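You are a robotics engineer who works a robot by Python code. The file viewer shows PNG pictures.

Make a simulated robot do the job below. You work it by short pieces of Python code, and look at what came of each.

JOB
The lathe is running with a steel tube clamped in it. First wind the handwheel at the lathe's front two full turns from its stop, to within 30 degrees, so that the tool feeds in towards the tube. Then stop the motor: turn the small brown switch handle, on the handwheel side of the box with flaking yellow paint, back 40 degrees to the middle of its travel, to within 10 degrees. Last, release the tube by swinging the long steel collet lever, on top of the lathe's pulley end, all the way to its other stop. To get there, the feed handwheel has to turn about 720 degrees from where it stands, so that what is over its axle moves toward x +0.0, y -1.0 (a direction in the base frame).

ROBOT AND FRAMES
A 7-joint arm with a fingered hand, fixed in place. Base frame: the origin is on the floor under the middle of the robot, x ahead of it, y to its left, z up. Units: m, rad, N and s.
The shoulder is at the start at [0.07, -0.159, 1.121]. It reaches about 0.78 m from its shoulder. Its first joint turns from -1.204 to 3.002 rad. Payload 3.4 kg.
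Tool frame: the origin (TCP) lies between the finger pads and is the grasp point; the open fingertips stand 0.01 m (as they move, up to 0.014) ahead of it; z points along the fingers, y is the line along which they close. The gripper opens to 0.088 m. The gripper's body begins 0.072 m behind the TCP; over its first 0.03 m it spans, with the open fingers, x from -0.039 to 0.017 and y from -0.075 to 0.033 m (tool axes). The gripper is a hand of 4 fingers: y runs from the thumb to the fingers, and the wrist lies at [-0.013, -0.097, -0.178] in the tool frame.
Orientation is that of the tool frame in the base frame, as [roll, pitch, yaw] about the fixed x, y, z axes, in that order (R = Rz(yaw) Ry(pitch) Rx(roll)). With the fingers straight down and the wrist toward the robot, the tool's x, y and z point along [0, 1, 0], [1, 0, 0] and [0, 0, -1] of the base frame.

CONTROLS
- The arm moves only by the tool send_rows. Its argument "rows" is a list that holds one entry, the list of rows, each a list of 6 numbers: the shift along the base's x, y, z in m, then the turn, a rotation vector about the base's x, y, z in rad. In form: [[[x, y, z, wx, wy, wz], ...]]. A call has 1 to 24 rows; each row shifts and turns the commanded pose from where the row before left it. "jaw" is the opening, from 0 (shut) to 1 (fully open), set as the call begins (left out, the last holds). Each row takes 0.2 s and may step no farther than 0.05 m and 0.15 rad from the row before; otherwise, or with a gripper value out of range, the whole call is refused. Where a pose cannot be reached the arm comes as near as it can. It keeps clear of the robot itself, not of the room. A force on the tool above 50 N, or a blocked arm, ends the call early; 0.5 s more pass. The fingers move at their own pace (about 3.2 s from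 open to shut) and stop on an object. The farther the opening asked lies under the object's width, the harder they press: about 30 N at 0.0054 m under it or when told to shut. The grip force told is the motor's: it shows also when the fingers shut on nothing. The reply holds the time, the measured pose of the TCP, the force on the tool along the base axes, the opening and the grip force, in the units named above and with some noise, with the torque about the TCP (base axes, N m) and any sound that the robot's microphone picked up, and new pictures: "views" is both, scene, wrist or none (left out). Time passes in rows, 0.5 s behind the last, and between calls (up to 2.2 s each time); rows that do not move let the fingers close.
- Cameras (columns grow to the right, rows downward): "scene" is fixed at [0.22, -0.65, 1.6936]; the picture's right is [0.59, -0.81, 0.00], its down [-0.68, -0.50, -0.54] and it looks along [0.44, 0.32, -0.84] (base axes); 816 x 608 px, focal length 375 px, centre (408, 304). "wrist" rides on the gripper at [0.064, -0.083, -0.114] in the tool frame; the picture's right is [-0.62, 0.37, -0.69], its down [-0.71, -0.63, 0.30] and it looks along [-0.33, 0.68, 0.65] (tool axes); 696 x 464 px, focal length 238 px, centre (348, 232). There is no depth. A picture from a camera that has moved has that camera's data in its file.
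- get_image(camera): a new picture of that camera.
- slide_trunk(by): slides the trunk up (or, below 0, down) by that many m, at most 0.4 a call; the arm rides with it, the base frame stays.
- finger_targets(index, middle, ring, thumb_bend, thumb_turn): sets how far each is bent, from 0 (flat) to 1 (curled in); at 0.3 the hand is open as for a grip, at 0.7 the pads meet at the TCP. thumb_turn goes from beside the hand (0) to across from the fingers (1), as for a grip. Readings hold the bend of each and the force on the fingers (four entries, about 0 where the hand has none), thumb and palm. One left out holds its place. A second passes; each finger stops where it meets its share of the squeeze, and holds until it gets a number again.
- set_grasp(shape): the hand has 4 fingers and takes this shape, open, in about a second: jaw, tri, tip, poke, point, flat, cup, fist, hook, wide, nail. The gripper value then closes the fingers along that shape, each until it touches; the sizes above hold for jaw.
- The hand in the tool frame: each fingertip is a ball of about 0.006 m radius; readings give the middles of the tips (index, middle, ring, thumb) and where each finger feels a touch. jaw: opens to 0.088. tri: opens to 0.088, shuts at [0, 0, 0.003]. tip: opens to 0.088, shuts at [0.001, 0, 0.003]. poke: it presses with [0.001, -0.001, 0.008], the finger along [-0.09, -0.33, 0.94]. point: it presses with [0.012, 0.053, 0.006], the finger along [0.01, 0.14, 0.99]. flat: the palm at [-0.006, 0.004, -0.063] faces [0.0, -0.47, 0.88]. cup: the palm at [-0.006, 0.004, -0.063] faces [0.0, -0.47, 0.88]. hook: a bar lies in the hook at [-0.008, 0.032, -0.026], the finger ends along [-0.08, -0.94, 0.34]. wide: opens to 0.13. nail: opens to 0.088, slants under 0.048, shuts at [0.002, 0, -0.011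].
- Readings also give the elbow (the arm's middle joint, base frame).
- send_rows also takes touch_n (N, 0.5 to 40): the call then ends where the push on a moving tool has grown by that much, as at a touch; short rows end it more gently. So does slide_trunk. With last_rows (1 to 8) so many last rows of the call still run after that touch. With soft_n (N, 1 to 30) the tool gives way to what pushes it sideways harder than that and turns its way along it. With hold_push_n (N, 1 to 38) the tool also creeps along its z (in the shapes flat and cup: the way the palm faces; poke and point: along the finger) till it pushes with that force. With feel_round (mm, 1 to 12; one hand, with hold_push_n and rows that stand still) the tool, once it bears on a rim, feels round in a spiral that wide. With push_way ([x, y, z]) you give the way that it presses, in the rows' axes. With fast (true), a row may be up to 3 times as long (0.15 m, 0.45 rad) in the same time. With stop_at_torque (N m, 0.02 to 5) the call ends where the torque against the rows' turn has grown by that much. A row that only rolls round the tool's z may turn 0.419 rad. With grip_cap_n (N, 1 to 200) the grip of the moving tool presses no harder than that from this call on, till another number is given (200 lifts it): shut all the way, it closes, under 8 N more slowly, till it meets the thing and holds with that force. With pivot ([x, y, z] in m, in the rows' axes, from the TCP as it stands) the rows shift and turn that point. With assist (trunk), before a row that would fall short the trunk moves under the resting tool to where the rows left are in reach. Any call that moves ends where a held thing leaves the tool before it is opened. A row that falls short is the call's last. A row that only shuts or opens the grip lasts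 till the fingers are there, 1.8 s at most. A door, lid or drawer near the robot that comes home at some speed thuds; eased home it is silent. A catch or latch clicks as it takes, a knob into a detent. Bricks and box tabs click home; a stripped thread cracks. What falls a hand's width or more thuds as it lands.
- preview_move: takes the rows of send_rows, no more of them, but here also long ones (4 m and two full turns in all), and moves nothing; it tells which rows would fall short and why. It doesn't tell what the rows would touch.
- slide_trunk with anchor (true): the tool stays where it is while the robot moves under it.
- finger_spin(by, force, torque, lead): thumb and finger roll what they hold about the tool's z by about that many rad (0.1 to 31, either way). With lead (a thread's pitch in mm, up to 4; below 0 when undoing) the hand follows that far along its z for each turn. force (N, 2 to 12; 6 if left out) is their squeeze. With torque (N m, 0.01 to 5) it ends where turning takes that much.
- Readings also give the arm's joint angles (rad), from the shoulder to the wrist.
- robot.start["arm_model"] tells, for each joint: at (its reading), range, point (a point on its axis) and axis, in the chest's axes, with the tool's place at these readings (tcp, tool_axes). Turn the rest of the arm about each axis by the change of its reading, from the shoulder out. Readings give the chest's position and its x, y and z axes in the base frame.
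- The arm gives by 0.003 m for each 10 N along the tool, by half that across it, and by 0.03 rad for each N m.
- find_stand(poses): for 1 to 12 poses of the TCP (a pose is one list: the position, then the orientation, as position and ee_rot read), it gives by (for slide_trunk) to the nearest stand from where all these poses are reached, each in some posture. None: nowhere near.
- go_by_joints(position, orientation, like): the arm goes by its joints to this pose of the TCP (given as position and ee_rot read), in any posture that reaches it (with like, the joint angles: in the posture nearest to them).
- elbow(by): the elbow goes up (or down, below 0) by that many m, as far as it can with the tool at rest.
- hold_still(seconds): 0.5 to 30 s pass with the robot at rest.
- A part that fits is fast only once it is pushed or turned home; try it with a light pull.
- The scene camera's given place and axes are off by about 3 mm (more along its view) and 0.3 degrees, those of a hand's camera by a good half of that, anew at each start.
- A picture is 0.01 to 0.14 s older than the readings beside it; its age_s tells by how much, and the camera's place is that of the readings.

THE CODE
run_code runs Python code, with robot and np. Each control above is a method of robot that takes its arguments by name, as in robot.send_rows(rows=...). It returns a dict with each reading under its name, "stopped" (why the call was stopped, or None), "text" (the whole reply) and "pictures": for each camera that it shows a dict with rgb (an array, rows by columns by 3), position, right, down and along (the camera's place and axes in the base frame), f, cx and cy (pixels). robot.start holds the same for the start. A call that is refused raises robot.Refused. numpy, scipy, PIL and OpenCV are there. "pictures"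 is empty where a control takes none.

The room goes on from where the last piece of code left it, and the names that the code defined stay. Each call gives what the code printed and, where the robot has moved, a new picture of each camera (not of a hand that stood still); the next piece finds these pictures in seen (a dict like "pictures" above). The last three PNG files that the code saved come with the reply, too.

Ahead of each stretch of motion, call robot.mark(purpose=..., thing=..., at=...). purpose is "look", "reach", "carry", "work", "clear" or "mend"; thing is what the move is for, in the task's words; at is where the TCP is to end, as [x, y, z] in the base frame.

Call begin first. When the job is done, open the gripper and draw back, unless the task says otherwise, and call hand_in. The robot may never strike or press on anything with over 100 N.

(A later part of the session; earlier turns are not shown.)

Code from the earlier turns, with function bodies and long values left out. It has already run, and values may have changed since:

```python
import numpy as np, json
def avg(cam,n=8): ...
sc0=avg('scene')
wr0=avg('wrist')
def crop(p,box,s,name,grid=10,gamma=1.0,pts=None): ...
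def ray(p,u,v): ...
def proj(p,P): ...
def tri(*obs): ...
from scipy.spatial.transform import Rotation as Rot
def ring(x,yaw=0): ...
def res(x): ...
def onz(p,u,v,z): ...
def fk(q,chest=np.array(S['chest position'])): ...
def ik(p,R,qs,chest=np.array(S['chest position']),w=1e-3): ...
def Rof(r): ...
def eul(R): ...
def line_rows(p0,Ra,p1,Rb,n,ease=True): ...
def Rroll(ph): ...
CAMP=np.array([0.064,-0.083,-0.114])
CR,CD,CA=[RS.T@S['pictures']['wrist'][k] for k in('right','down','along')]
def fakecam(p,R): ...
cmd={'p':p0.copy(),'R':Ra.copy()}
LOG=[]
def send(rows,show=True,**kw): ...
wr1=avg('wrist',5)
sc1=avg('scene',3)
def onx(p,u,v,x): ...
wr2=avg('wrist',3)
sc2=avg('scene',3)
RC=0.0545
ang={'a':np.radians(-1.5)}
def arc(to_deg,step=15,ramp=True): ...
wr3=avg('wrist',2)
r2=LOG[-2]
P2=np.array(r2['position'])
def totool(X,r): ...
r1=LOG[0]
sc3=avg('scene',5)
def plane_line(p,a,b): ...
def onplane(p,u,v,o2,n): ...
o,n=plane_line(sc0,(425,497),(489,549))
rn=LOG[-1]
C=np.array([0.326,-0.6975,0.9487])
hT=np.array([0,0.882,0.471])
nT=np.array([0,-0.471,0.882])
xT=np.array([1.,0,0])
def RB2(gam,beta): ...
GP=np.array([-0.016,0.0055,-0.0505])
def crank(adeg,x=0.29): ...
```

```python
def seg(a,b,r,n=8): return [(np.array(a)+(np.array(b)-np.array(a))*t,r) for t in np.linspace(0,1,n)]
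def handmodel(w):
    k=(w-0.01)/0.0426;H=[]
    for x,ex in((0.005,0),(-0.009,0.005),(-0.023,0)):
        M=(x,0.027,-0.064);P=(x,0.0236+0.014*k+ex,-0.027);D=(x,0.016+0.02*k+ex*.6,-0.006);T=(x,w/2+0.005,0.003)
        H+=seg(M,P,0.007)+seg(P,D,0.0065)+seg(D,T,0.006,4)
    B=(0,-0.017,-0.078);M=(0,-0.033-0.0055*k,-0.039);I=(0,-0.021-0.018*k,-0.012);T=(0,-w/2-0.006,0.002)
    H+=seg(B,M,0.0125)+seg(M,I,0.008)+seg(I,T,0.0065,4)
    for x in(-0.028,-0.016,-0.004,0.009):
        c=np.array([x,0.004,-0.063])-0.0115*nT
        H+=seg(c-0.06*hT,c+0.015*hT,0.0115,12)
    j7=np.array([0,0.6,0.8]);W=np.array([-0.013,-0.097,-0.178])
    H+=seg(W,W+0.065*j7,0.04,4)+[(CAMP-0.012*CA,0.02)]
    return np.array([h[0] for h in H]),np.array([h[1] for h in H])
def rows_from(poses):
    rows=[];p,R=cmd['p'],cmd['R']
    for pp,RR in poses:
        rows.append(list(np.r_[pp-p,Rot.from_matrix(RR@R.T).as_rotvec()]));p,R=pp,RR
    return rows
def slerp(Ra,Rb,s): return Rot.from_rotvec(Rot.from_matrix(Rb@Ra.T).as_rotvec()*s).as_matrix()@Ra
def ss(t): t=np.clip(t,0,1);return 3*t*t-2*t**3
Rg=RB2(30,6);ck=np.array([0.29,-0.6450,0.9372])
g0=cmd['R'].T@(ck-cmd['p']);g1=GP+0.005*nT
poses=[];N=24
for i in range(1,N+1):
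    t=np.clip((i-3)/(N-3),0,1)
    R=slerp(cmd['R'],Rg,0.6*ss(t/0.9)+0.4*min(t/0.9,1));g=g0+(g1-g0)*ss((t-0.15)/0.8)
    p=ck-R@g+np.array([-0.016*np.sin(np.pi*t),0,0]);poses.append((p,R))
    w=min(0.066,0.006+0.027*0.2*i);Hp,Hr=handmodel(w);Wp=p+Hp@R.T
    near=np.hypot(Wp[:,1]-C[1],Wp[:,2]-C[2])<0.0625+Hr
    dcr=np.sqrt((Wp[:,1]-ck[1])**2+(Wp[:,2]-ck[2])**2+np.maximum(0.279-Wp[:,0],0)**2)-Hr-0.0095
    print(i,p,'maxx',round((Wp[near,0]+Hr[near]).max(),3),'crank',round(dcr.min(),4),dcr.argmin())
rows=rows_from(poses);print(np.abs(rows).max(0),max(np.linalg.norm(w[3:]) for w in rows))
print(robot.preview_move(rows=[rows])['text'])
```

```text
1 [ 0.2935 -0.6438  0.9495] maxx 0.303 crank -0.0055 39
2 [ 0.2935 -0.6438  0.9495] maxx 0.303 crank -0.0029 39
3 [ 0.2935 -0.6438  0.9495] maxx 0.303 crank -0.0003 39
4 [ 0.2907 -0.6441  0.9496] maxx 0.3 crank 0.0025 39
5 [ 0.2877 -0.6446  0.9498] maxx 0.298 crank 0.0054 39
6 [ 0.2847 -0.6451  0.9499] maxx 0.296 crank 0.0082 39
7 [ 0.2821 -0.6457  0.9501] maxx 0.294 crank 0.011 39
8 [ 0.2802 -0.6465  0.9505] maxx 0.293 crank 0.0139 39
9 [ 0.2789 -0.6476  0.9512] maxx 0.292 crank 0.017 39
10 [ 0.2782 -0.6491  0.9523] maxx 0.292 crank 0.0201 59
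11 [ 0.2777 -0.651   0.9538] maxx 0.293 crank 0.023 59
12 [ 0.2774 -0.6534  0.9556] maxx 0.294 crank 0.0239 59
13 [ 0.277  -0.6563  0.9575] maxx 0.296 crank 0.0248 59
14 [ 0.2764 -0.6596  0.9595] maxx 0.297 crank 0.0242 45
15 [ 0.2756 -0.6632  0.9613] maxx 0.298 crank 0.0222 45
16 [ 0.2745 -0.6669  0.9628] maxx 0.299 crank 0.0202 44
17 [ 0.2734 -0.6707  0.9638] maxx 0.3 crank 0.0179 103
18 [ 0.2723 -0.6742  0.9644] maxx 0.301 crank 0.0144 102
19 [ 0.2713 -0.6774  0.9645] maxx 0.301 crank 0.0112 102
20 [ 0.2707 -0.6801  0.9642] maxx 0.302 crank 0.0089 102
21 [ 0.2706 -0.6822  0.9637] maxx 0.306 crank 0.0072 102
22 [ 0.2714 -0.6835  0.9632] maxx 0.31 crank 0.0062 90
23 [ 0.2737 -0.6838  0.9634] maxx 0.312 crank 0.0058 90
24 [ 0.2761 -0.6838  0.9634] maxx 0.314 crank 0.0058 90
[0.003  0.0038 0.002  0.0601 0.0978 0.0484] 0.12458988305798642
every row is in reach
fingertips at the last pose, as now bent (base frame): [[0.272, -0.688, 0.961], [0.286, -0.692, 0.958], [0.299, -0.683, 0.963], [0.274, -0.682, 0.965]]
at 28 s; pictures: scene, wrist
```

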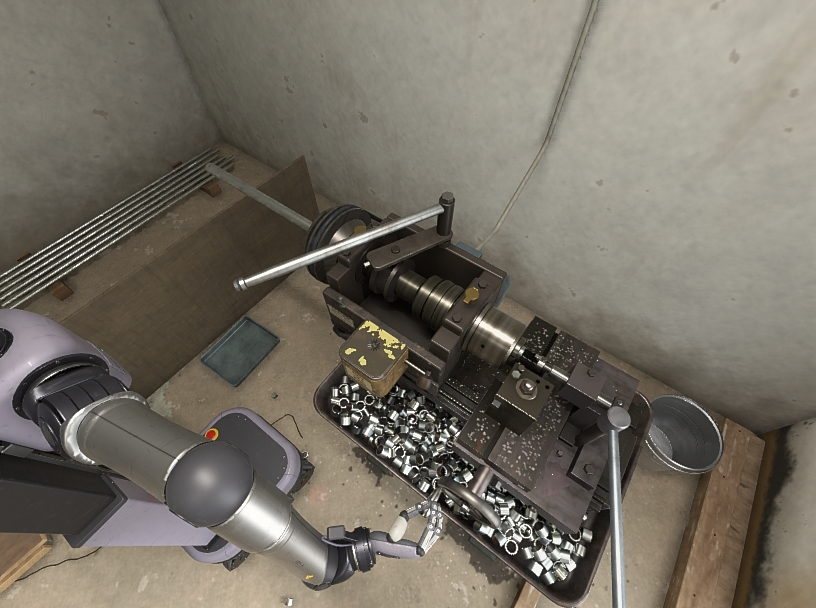

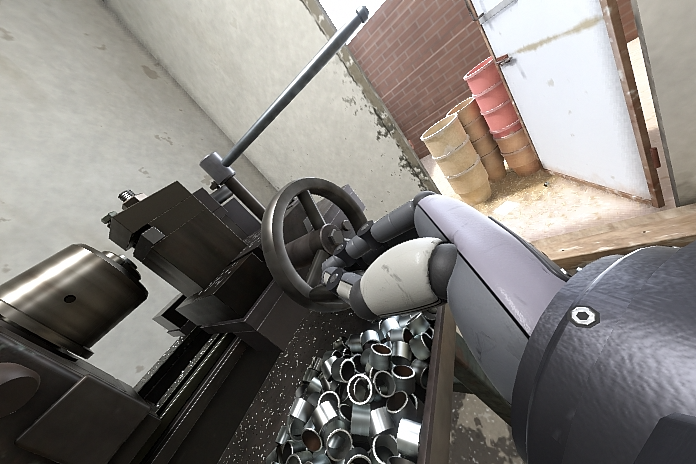

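```python
robot.mark(purpose='mend',thing='crank of the feed handwheel: regrip in the fist after it slid in the pinch',at=poses[-1][0].tolist())
r=send(rows,jaw=0.6)
wr4=avg('wrist',3); sc4=avg('scene',3)
print('crank in tool',totool(ck,r))
cpts=[np.array([x,ck[1],ck[2]]) for x in(0.272,0.29,0.326)]
crop(wr4,(280,160,540,380),4,'a.png',gamma=0.7,grid=20,pts=cpts)
crop(sc4,(370,450,520,580),7,'b.png',gamma=0.8,pts=cpts)
```

```text
t: 34.2
position: [0.2751, -0.6838, 0.965]
ee_rot: [-1.013, 0.048, -3.051]
ft_force: [0.0, 0.3, 0.0]
torque: [0.03, -0.02, 0.03]
grip_width: 0.055
gripper_force: 0.0
shape: jaw
bend: [0.46, 0.46, 0.46, 0.45, 1.0]
finger forces: [0.0, 0.0, 0.0, 0.0, 0.0, 0.0]
fingertips: [[0.0047, 0.032, 0.0034], [-0.0109, 0.0325, 0.0034], [-0.0229, 0.0327, -0.0002], [0.0, -0.0344, 0.0036]]
joint angles: [2.749, 1.143, -0.686, 1.74, 0.283, 1.346, 2.712]
elbow: [0.1277, -0.4195, 1.2075]
joints allow a turn about the tool's z of: [0.175, -2.269]
trunk travel left (down, up): [-0.743, 0.097]
chest position: [-0.0003, -0.0021, 1.121]
chest axes: [[1.0, 0.0, 0.0], [0.0, 1.0, 0.0021], [0.0, -0.0021, 1.0]]
cmd [ 0.2761 -0.6838  0.9634]
crank in tool [-0.017   0.0046 -0.0468]
at 35 s; pictures: scene, wrist, a.png, b.png
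```

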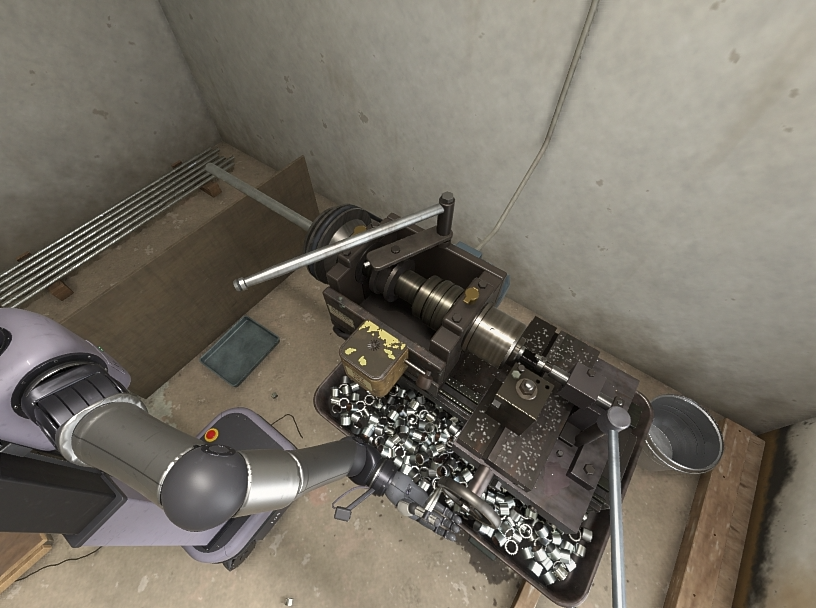

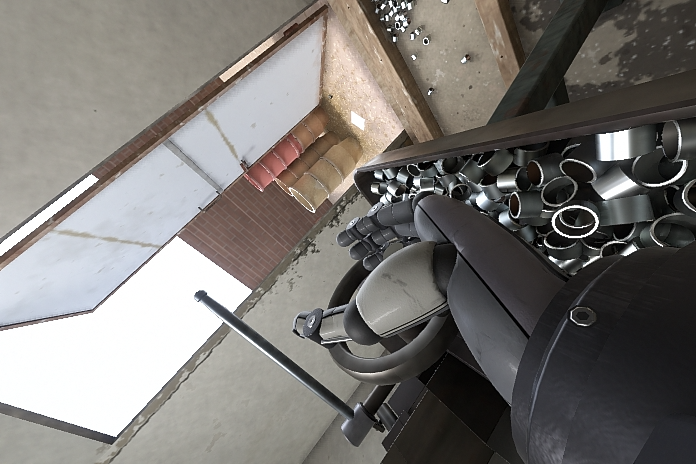

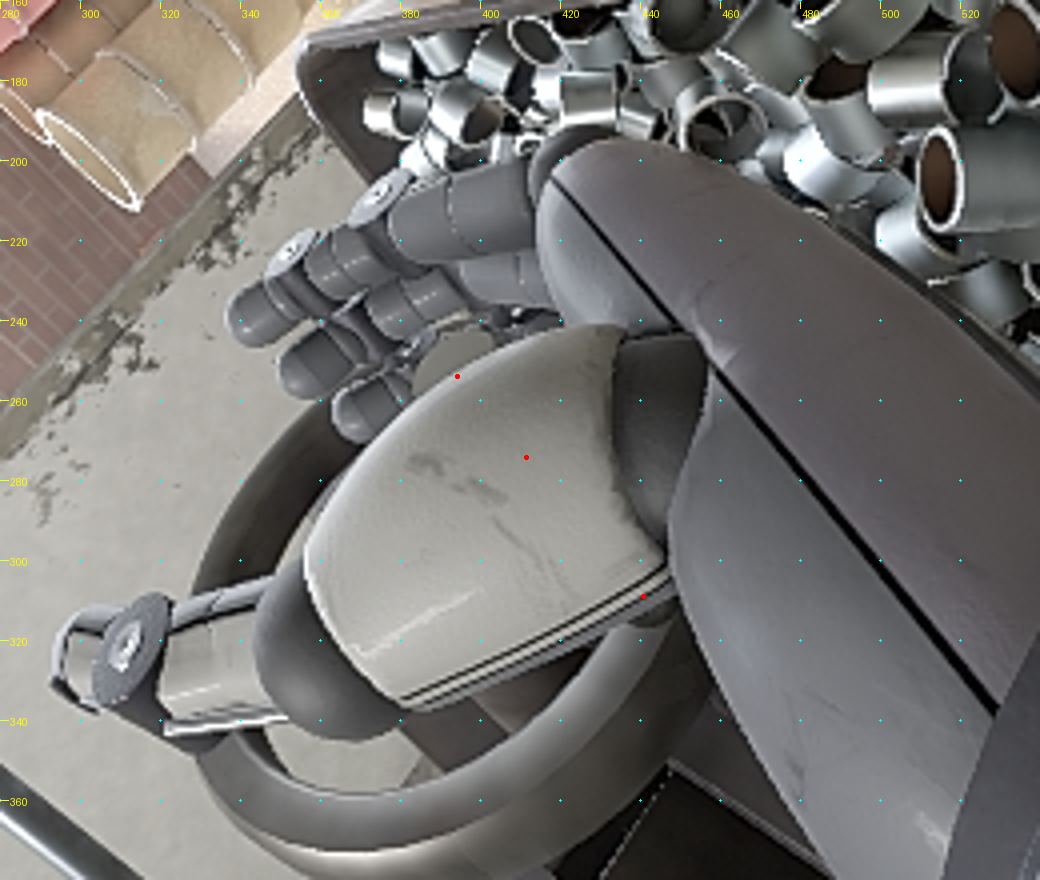

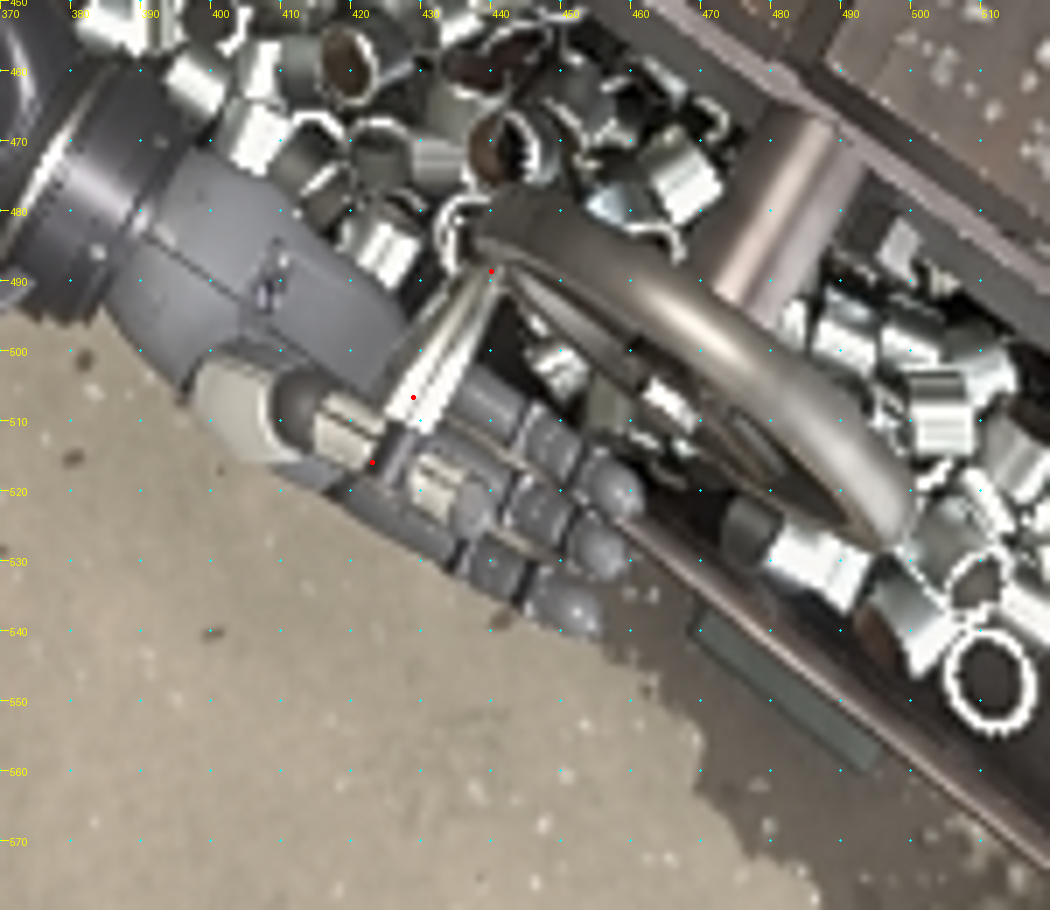

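```python
d=cmd['R']@(0.0035*nT)+np.array([0.005,0,0])
robot.mark(purpose='reach',thing='crank of the feed handwheel',at=(cmd['p']+d).tolist())
r=send([list(d/2)+[0,0,0]]*2,grip_cap_n=12,show=False)
print(r['position'],r['ft_force'],r['finger forces'],'crank in tool',totool(ck,r))
r=robot.finger_targets(index=1.0,middle=1.0,ring=1.0);LOG.append(r);print(r['text'])
wr4=avg('wrist',3); sc4=avg('scene',3)
crop(wr4,(280,160,540,380),4,'a.png',gamma=0.7,grid=20,pts=cpts)
crop(sc4,(370,450,520,580),7,'b.png',gamma=0.8,pts=cpts)
```

```text
[0.2804, -0.6844, 0.9669] [-0.6, 0.3, -0.9] [0.0, 0.0, 0.1, 0.0, 0.0, 0.0] crank in tool [-0.0118  0.0054 -0.0486]
t: 37.0
position: [0.2803, -0.6844, 0.9669]
ee_rot: [-1.013, 0.047, -3.05]
ft_force: [1.1, -0.2, 0.9]
mean force: [0.09, 0.11, 0.09]
torque: [-0.04, 0.02, 0.05]
grip_width: 0.0263
gripper_force: 0.2
shape: fingers
bend: [0.71, 0.71, 0.7, 0.47, 1.0]
finger forces: [0.0, 0.1, 0.0, 0.0, 0.1, 0.0]
fingertips: [[0.0061, 0.0069, 0.0012], [-0.0084, 0.0101, -0.002], [-0.0242, 0.0092, -0.0053], [0.0004, -0.0322, 0.0034]]
joint angles: [2.745, 1.147, -0.668, 1.726, 0.288, 1.337, 2.691]
elbow: [0.1303, -0.4214, 1.2068]
trunk travel left (down, up): [-0.743, 0.097]
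chest position: [-0.0003, -0.0021, 1.121]
chest axes: [[1.0, 0.0, 0.0], [0.0, 1.0, 0.0021], [0.0, -0.0021, 1.0]]
at 38 s; pictures: scene, wrist, a.png, b.png
```

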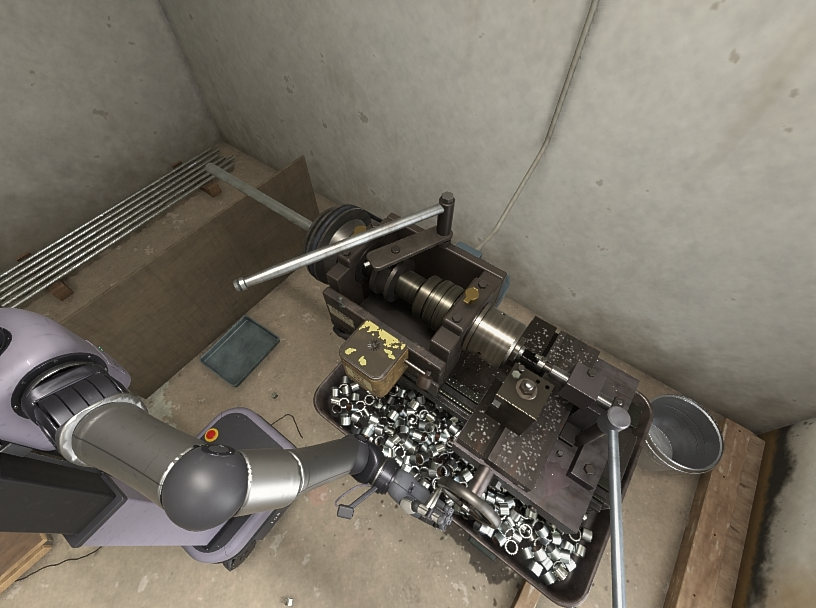

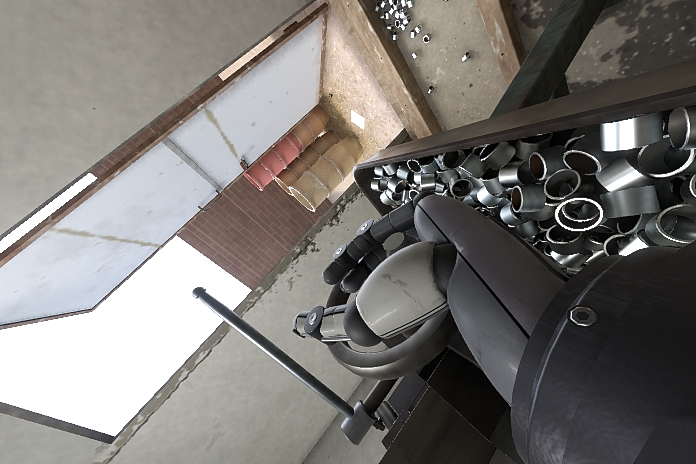

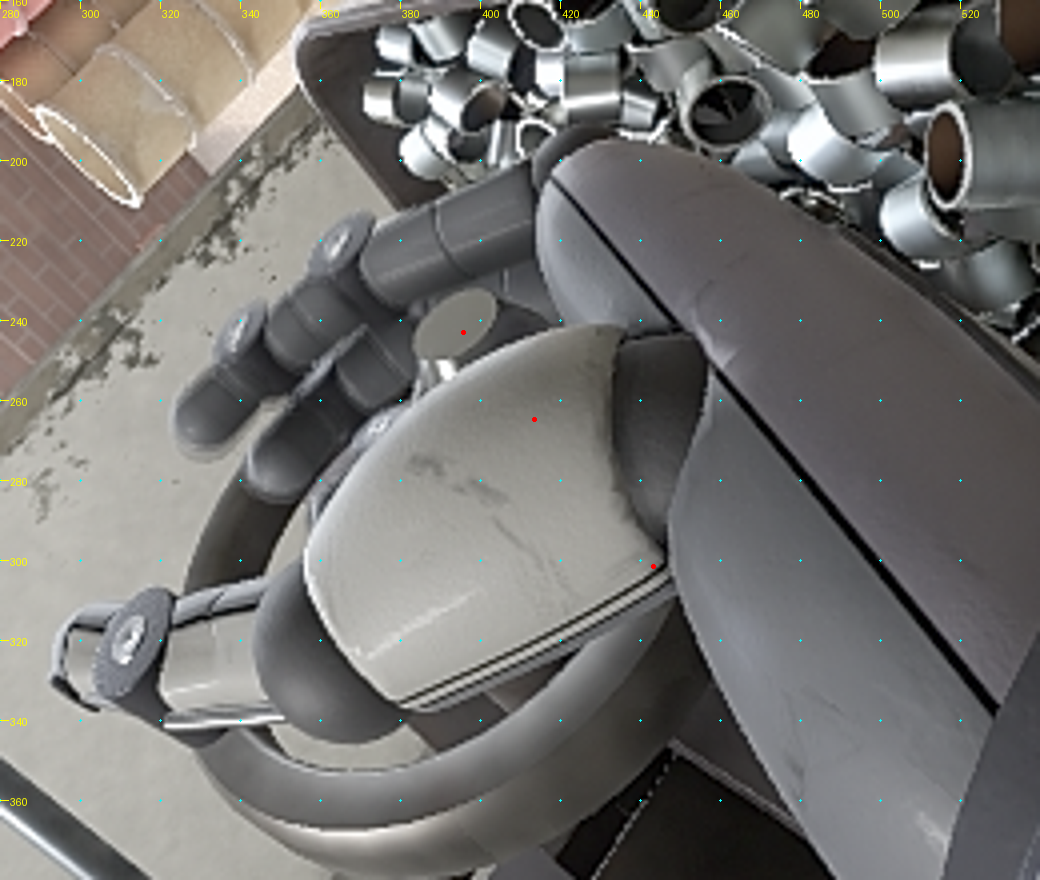

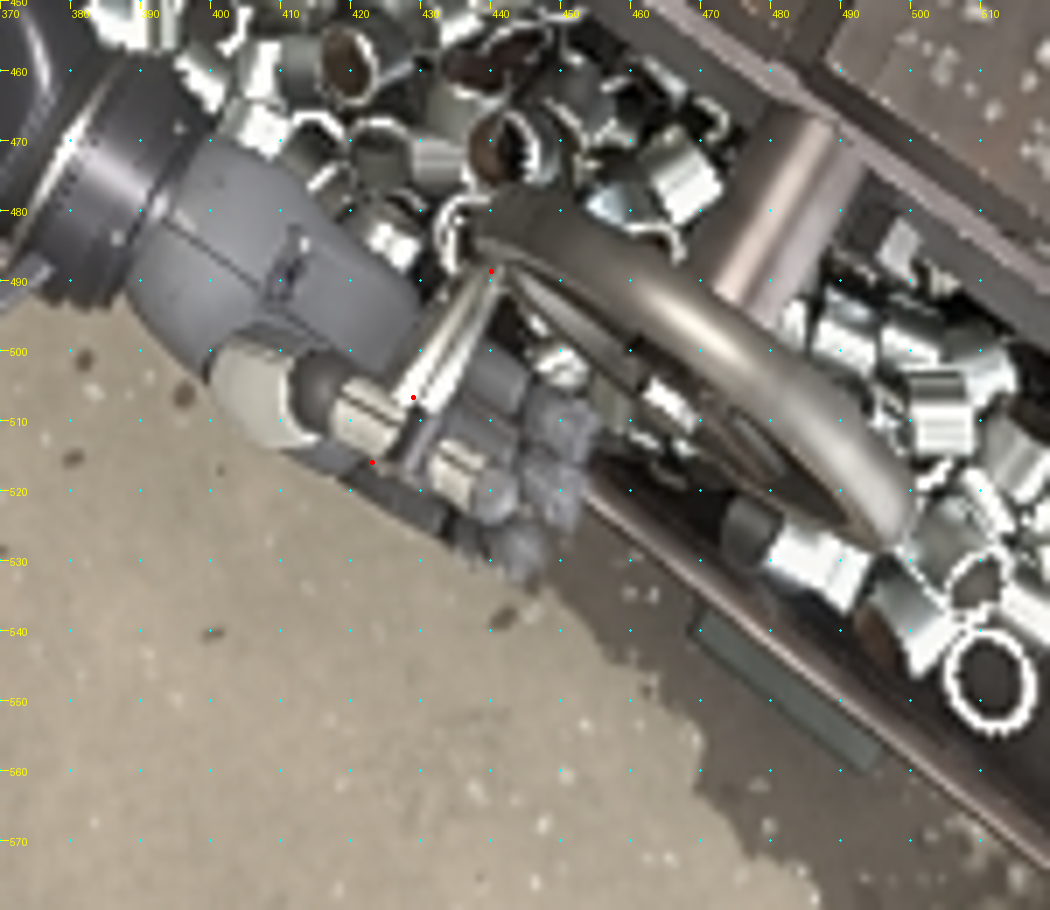

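```python
r=robot.hold_still(seconds=1.5);LOG.append(r);print(r['text'])
wr4=avg('wrist',2); sc4=avg('scene',2)
crop(wr4,(280,160,540,380),4,'a.png',gamma=0.7,grid=20,pts=cpts)
crop(sc4,(370,450,520,580),7,'b.png',gamma=0.8,pts=cpts)
```

```text
t: 41.4
position: [0.2807, -0.6859, 0.9661]
ee_rot: [-1.009, 0.045, -3.051]
ft_force: [0.3, -3.3, -1.6]
mean force: [0.82, -3.01, -1.86]
torque: [-0.16, 0.05, -0.07]
grip_width: 0.0232
gripper_force: 1.7
shape: fingers
bend: [0.89, 0.97, 0.92, 0.4, 1.0]
finger forces: [0.0, 0.1, 3.5, 0.0, 0.0, 0.0]
fingertips: [[0.0024, -0.0149, -0.0303], [-0.0079, -0.01, -0.0448], [-0.0193, -0.0204, -0.0407], [0.001, -0.034, 0.003]]
touch: [-, -, [-0.0248, 0.0128, -0.0478], -]
joint angles: [2.742, 1.15, -0.663, 1.721, 0.286, 1.344, 2.69]
elbow: [0.1305, -0.4225, 1.201]
trunk travel left (down, up): [-0.743, 0.097]
chest position: [0.0005, -0.0028, 1.1212]
chest axes: [[1.0, 0.0, -0.0003], [0.0, 1.0, 0.003], [0.0003, -0.003, 1.0]]
at 42 s; pictures: scene, wrist, a.png, b.png
```

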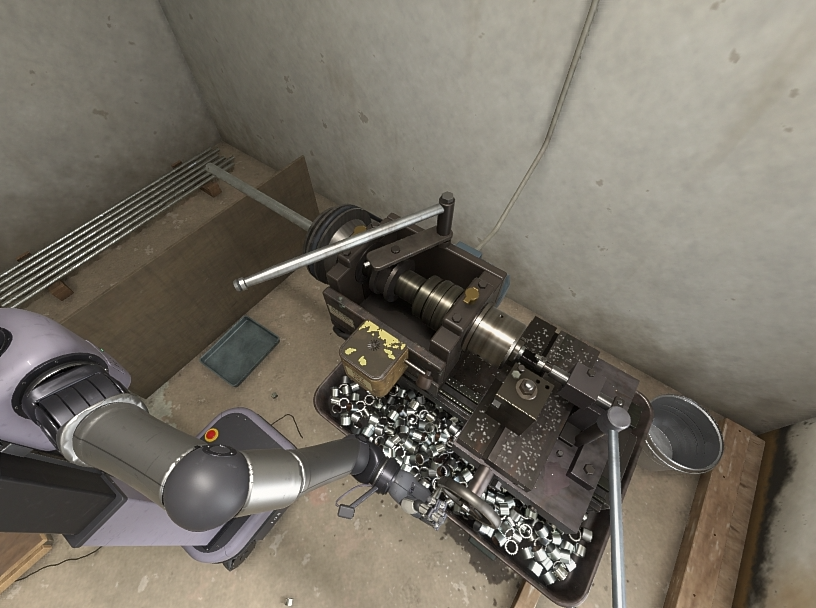

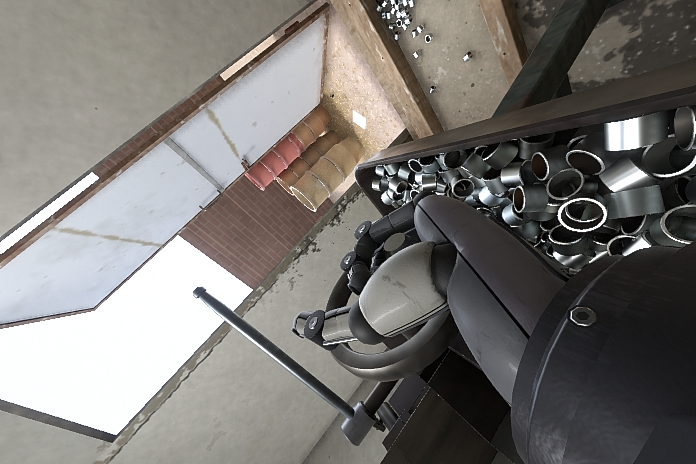

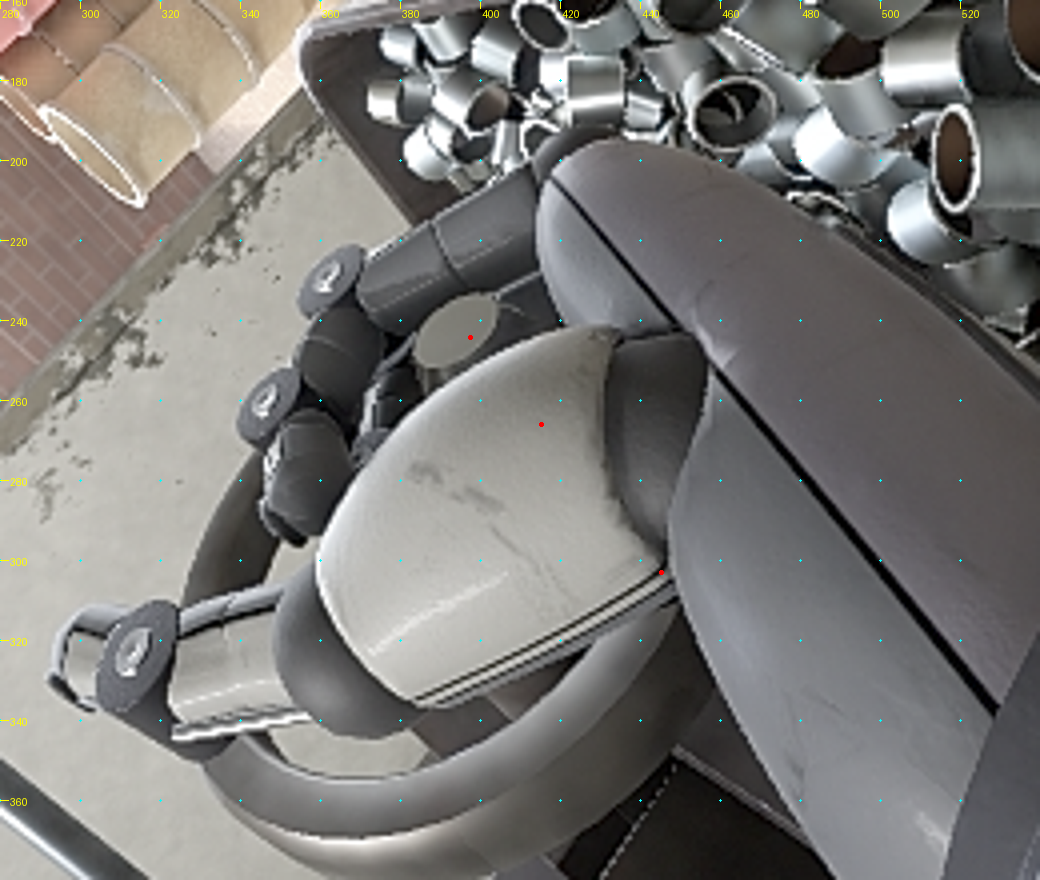

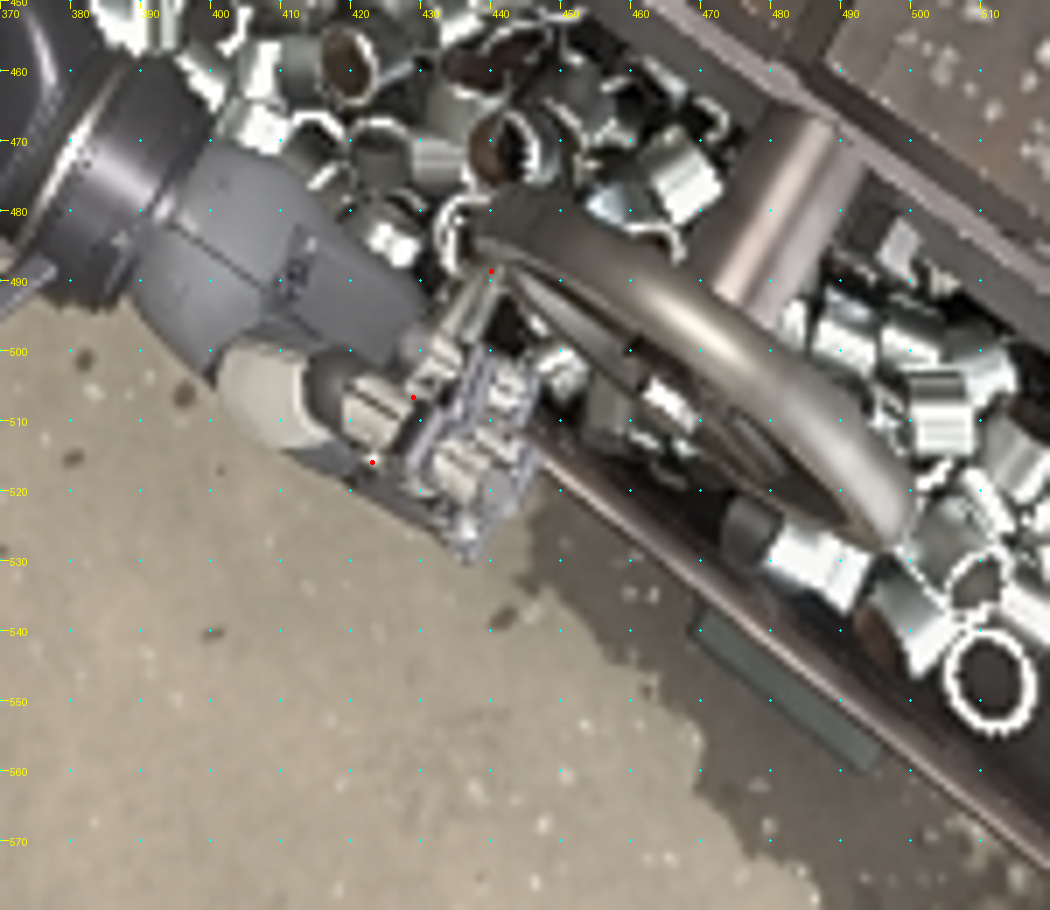

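```python
ang['a']=np.radians(77.6);RC=0.054
a0=ang['a'];off=cmd['R']@np.array([0,0.0018,0])
CC=cmd['p']+off-np.array([0,RC*np.sin(a0),-RC*np.cos(a0)])
pend=CC+np.array([0,0,-RC])
robot.mark(purpose='work',thing='feed handwheel, two full turns',at=pend.tolist())
rows=np.array(arc(270,14));rows[:3,:3]+=off/3
r=send(rows)
wr5=avg('wrist',2); sc5=avg('scene',2)
cpts=[crank(270,x) for x in(0.272,0.29,0.326)]
crop(wr5,(280,200,540,440),4,'a.png',gamma=0.7,grid=20,pts=cpts)
crop(sc5,(400,460,550,590),7,'b.png',gamma=0.8,pts=cpts)
```

```text
t: 45.2
position: [0.2781, -0.8021, 0.9816]
ee_rot: [-1.012, 0.05, -3.049]
ft_force: [-4.6, -16.2, 6.4]
torque: [0.09, 0.15, 0.18]
grip_width: 0.0409
gripper_force: 15.4
shape: fingers
bend: [0.97, 0.95, 0.93, 0.38, 1.0]
finger forces: [8.5, 12.1, 0.6, 0.0, 9.6, 0.1]
fingertips: [[0.0044, -0.0042, -0.0447], [-0.0092, -0.0039, -0.042], [-0.0188, -0.0212, -0.0411], [0.0005, -0.0349, 0.0018]]
touch: [[0.001, -0.0109, -0.0479], [-0.0104, -0.0092, -0.0453], [-0.0188, -0.0181, -0.045], [0.0032, -0.0212, -0.0572]]
joint angles: [2.581, 1.267, -0.529, 1.21, 0.258, 0.948, 2.601]
elbow: [0.1282, -0.4319, 1.1664]
joints allow a turn about the tool's z of: [0.175, -1.047]
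trunk travel left (down, up): [-0.743, 0.097]
chest position: [-0.0021, -0.0048, 1.1211]
chest axes: [[1.0, -0.0005, 0.0017], [0.0005, 1.0, 0.0046], [-0.0017, -0.0046, 1.0]]
cmd [ 0.2812 -0.7933  0.9765]
at 46 s; pictures: scene, wrist, a.png, b.png
```

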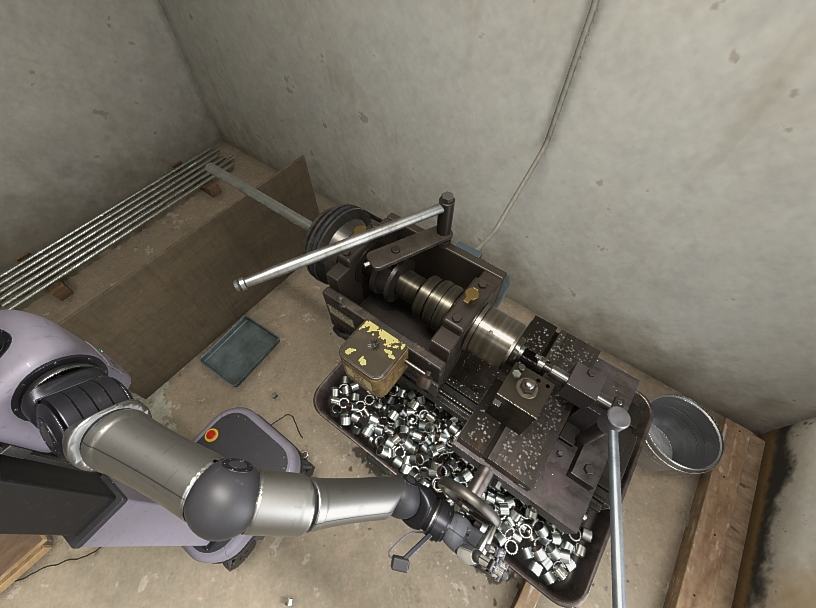

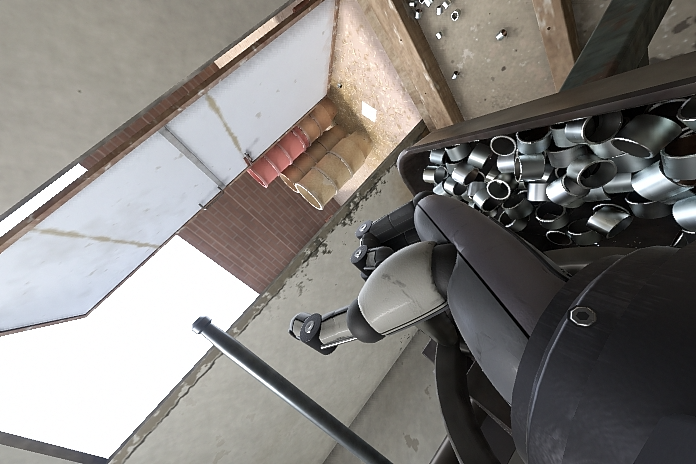

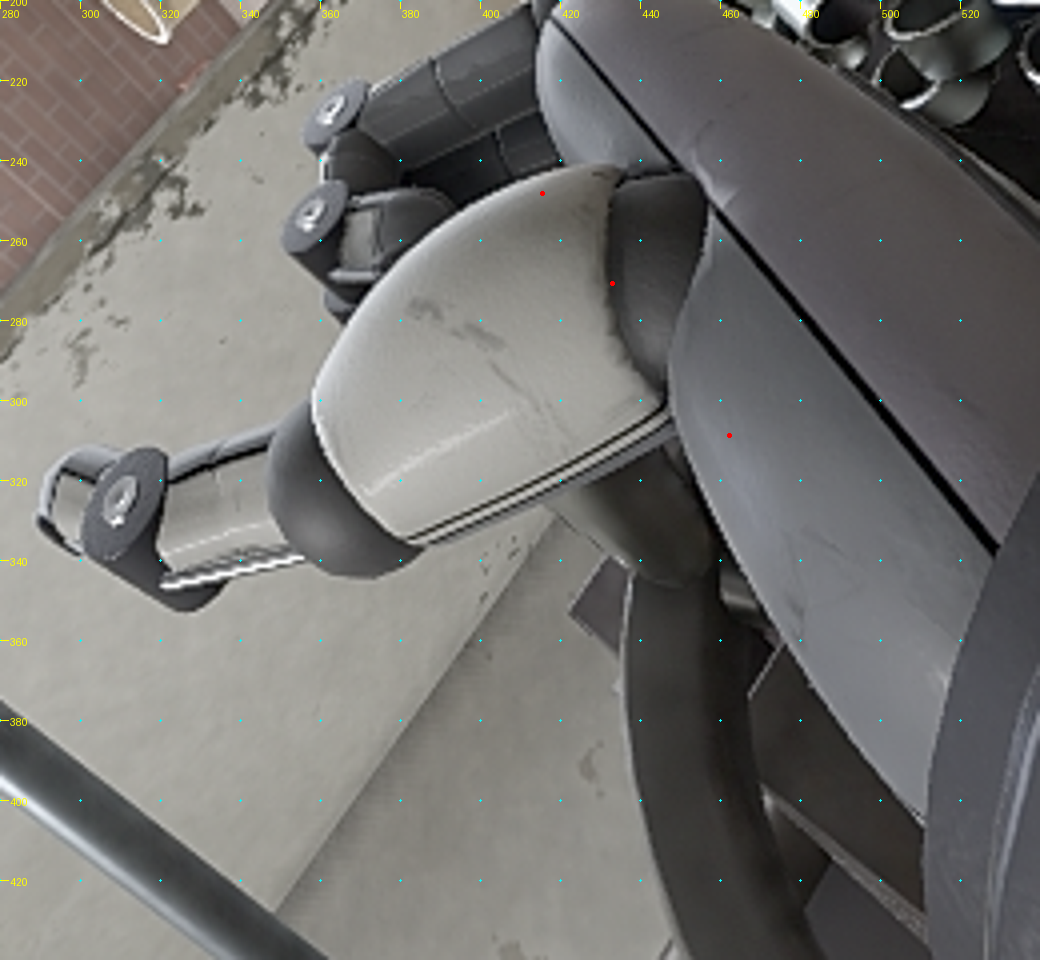

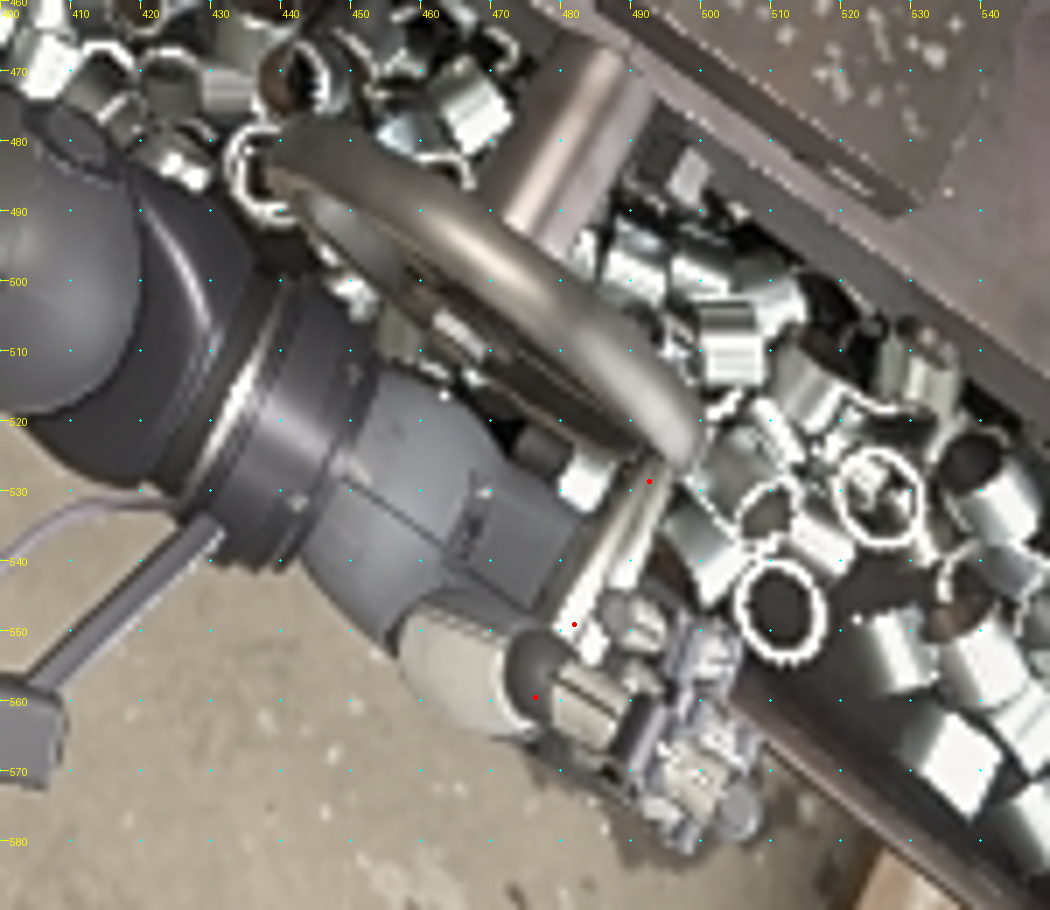

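```python
r5=LOG[-1];r4=LOG[-2]
X,e=tri((sc5,493.5,527.5),(wr5,447,337));print(X,e,np.degrees(np.arctan2(X[1]-C[1],-(X[2]-C[2])))%360, totool(X,r5))
print(onx(wr5,447,337,0.326))
for a in(250,255,260):
    print(a,[totool(crank(a,x),r5) for x in(0.272,0.285,0.295)])
def toolcam(p,r):
    R=Rof(r);q=dict(p);q['position']=totool(p['position'],r)
    for k in('right','down','along'): q[k]=R.T@p[k]
    return q
t1=toolcam(sc1,LOG[0]);t4=toolcam(sc4,r4);t5=toolcam(sc5,r5);t2=toolcam(sc2,r2);w1=toolcam(wr1,LOG[0]);w4=toolcam(wr4,r4)
print('tMCP',tri((t1,403.5,567.5),(t4,417,506),(w1,361,325)))
print('tIP',tri((t1,412.5,551.3),(t4,430,513)))
print('tbase',tri((t2,420.5,559),(t4,406,504),(w1,448,272)))
print('cam body',tri((t2,367.5,556.5),(t5,400.5,564),(t4,345.5,512)))
print('flange',tri((t2,390,570),(t5,438,521)))
print('idx PIP',onx(w4,362,230.5,0.012),'DIP',onx(w4,346.5,261.5,0.010))
crop(sc5,(370,470,520,600),7,'a.png',gamma=0.8)
```

```text
[ 0.3257 -0.7492  0.9671] [array([0. , 0.1]), array([0.3, 0.2])] 250.37194197205426 [-0.0515 -0.0111 -0.05  ]
[ 0.326  -0.7496  0.9671]
250 [array([ 0.0018, -0.0166, -0.0536]), array([-0.0111, -0.0154, -0.0529]), array([-0.0211, -0.0145, -0.0524])]
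255 [array([ 0.0022, -0.012 , -0.0547]), array([-0.0108, -0.0108, -0.0541]), array([-0.0207, -0.0099, -0.0535])]
260 [array([ 0.0025, -0.0076, -0.0563]), array([-0.0104, -0.0064, -0.0556]), array([-0.0204, -0.0055, -0.0551])]
tMCP (array([ 0.001 , -0.0383, -0.0423]), [array([-0.5,  0.1]), array([0.5, 1.3]), array([2.8, 2.8])])
tIP (array([-0.002 , -0.0395, -0.0143]), [array([-0.6,  0.3]), array([0.6, 0.4])])
tbase (array([ 0.0053, -0.0205, -0.0772]), [array([-0.8,  0.9]), array([ 0.6, -0. ]), array([-4.2, -0.3])])
cam body (array([ 0.0689, -0.0939, -0.124 ]), [array([-0.8,  0.2]), array([-0. ,  0.3]), array([0.7, 0.1])])
flange (array([-0.0123, -0.0541, -0.1209]), [array([-0.5,  0.2]), array([0.5, 0.3])])
idx PIP [ 0.012   0.0205 -0.0225] DIP [ 0.01   -0.0038 -0.0197]
at 46 s; pictures: a.png
```

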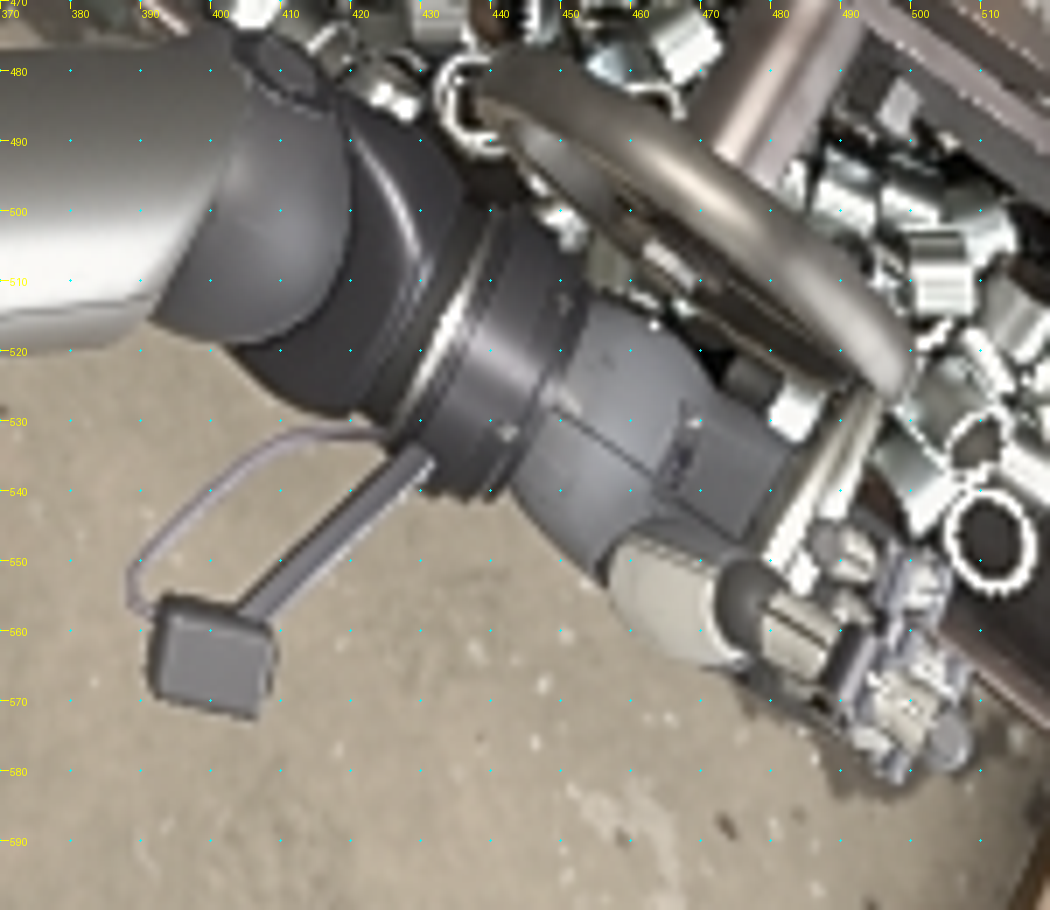

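```python
P5=np.array(r5['position']);R5=Rof(r5)
for nm,px,tp in(('flange',(446,502),(-0.012,-0.054,-0.121)),('heel',(466,519),(-0.03,-0.025,-0.088)),('palm edge',(483.5,533),(-0.03,-0.005,-0.075))):
    z=(P5+R5@np.array(tp))[2];print(nm,onz(sc5,*px,z))
print('rim',onz(sc5,437.5,484.5,0.949),'bolt',onz(sc5,464.5,511,0.949))
robot.mark(purpose='mend',thing='crank of the feed handwheel: hold it in a loose ring of thumb and fingers',at=cmd['p'].tolist())
r=robot.finger_targets(index=0.88,middle=0.89,ring=0.87);LOG.append(r);print(r['text'])
print(totool(crank(250,0.272),r))
```

```text
flange [ 0.3109 -0.6647  0.9639]
heel [ 0.3103 -0.7064  0.9577]
palm edge [ 0.3115 -0.7419  0.9476]
rim [ 0.3271 -0.6372  0.949 ] bolt [ 0.3202 -0.6986  0.949 ]
t: 46.6
position: [0.2783, -0.7956, 0.9761]
ee_rot: [-1.007, 0.05, -3.045]
ft_force: [-5.5, -5.5, -1.1]
mean force: [-5.2, -9.42, 1.3]
torque: [-0.14, 0.04, 0.23]
grip_width: 0.0377
gripper_force: 4.2
shape: fingers
bend: [0.94, 0.9, 0.88, 0.38, 1.0]
finger forces: [7.5, 0.0, 0.4, 0.0, 1.3, 0.0]
fingertips: [[0.006, -0.006, -0.0394], [-0.0083, -0.0044, -0.0354], [-0.0204, -0.0189, -0.033], [0.0014, -0.0355, 0.0021]]
touch: [[0.0019, -0.0117, -0.0423], -, [-0.02, -0.018, -0.0364], [-0.0019, -0.0256, -0.0477]]
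joint angles: [2.576, 1.272, -0.527, 1.227, 0.244, 0.97, 2.615]
elbow: [0.1299, -0.4323, 1.1681]
trunk travel left (down, up): [-0.743, 0.097]
chest position: [-0.0007, -0.0041, 1.121]
chest axes: [[1.0, 0.0002, 0.0012], [-0.0002, 1.0, 0.0038], [-0.0012, -0.0038, 1.0]]
[ 0.0021 -0.018  -0.0451]
at 47 s; pictures: scene, wrist
```

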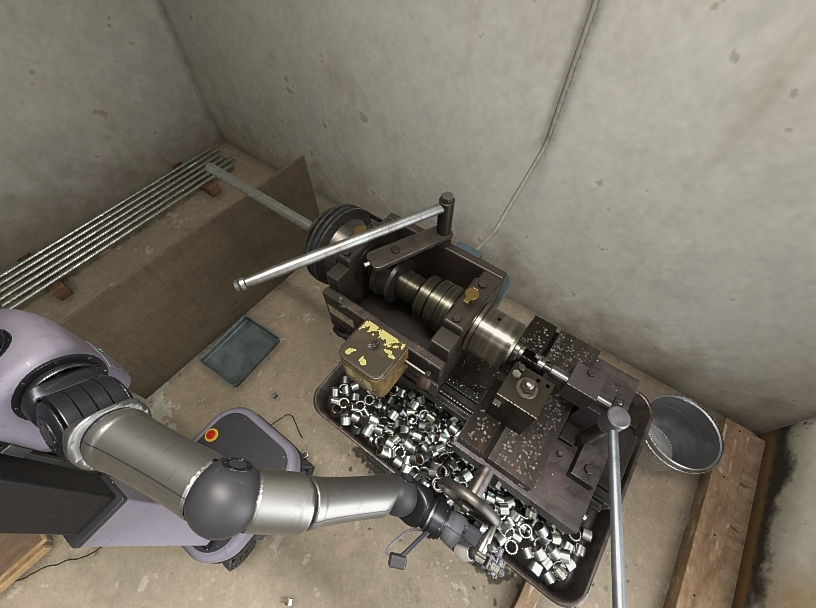

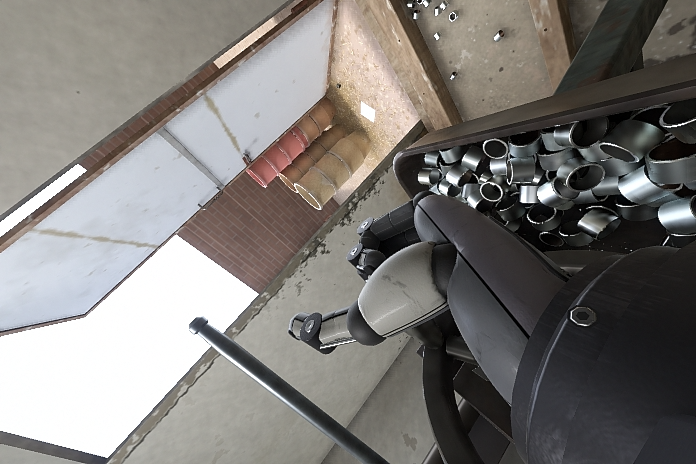

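```python
ck=crank(250.4,0.272);bias=np.array([0.0008,0,-0.0010])
Rg=cmd['R']
way=[np.array([0.002,-0.0155,-0.051]),np.array([0.002,-0.012,-0.056]),np.array([0.002,-0.010,-0.056]),np.array([0.003,-0.008,-0.055]),np.array([0.005,-0.006,-0.053]),np.array([0.008,-0.005,-0.051]),np.array([0.011,-0.0045,-0.050])]
poses=[(ck-Rg@g+bias,Rg) for g in way]
print([p for p,_ in poses])
robot.mark(purpose='mend',thing='crank of the feed handwheel: seat it in the ring of thumb and fingers',at=poses[-1][0].tolist())
r=send(rows_from(poses));print(totool(ck,r))
wr6=avg('wrist',2); sc6=avg('scene',2)
cpts=[crank(250.4,x) for x in(0.272,0.29,0.326)]
crop(wr6,(280,180,540,420),4,'a.png',gamma=0.6,grid=20,pts=cpts)
crop(sc6,(400,460,550,590),7,'b.png',gamma=0.8,pts=cpts)
```

```text
[array([ 0.2787, -0.7995,  0.9798]), array([ 0.2787, -0.8019,  0.9854]), array([ 0.2785, -0.8009,  0.9871]), array([ 0.2792, -0.7989,  0.9883]), array([ 0.2809, -0.7959,  0.9891]), array([ 0.2837, -0.7935,  0.989 ]), array([ 0.2866, -0.7921,  0.9891])]
t: 47.8
position: [0.279, -0.7989, 0.9881]
ee_rot: [-1.01, 0.051, -3.049]
ft_force: [-0.8, 1.1, -0.5]
torque: [0.01, -0.01, 0.0]
grip_width: 0.0324
gripper_force: 0.1
shape: fingers
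bend: [0.93, 0.89, 0.87, 0.39, 1.0]
finger forces: [0.0, 0.1, 0.0, 0.0, 0.0, 0.1]
fingertips: [[0.0056, -0.0108, -0.0385], [-0.0091, -0.007, -0.0327], [-0.0184, -0.0213, -0.0303], [0.0012, -0.035, 0.0022]]
joint angles: [2.601, 1.248, -0.56, 1.22, 0.274, 0.942, 2.608]
elbow: [0.1244, -0.428, 1.1739]
joints allow a turn about the tool's z of: [0.175, -1.047]
trunk travel left (down, up): [-0.744, 0.096]
chest position: [0.0002, -0.0033, 1.1217]
chest axes: [[1.0, 0.0002, 0.0], [-0.0002, 1.0, 0.0022], [0.0, -0.0022, 1.0]]
stopped in row 4: the held thing left the tool; the commanded pose is now the measured one
cmd [ 0.279  -0.7989  0.9881]
[ 0.0034 -0.0092 -0.0544]
at 48 s; pictures: scene, wrist, a.png, b.png
```

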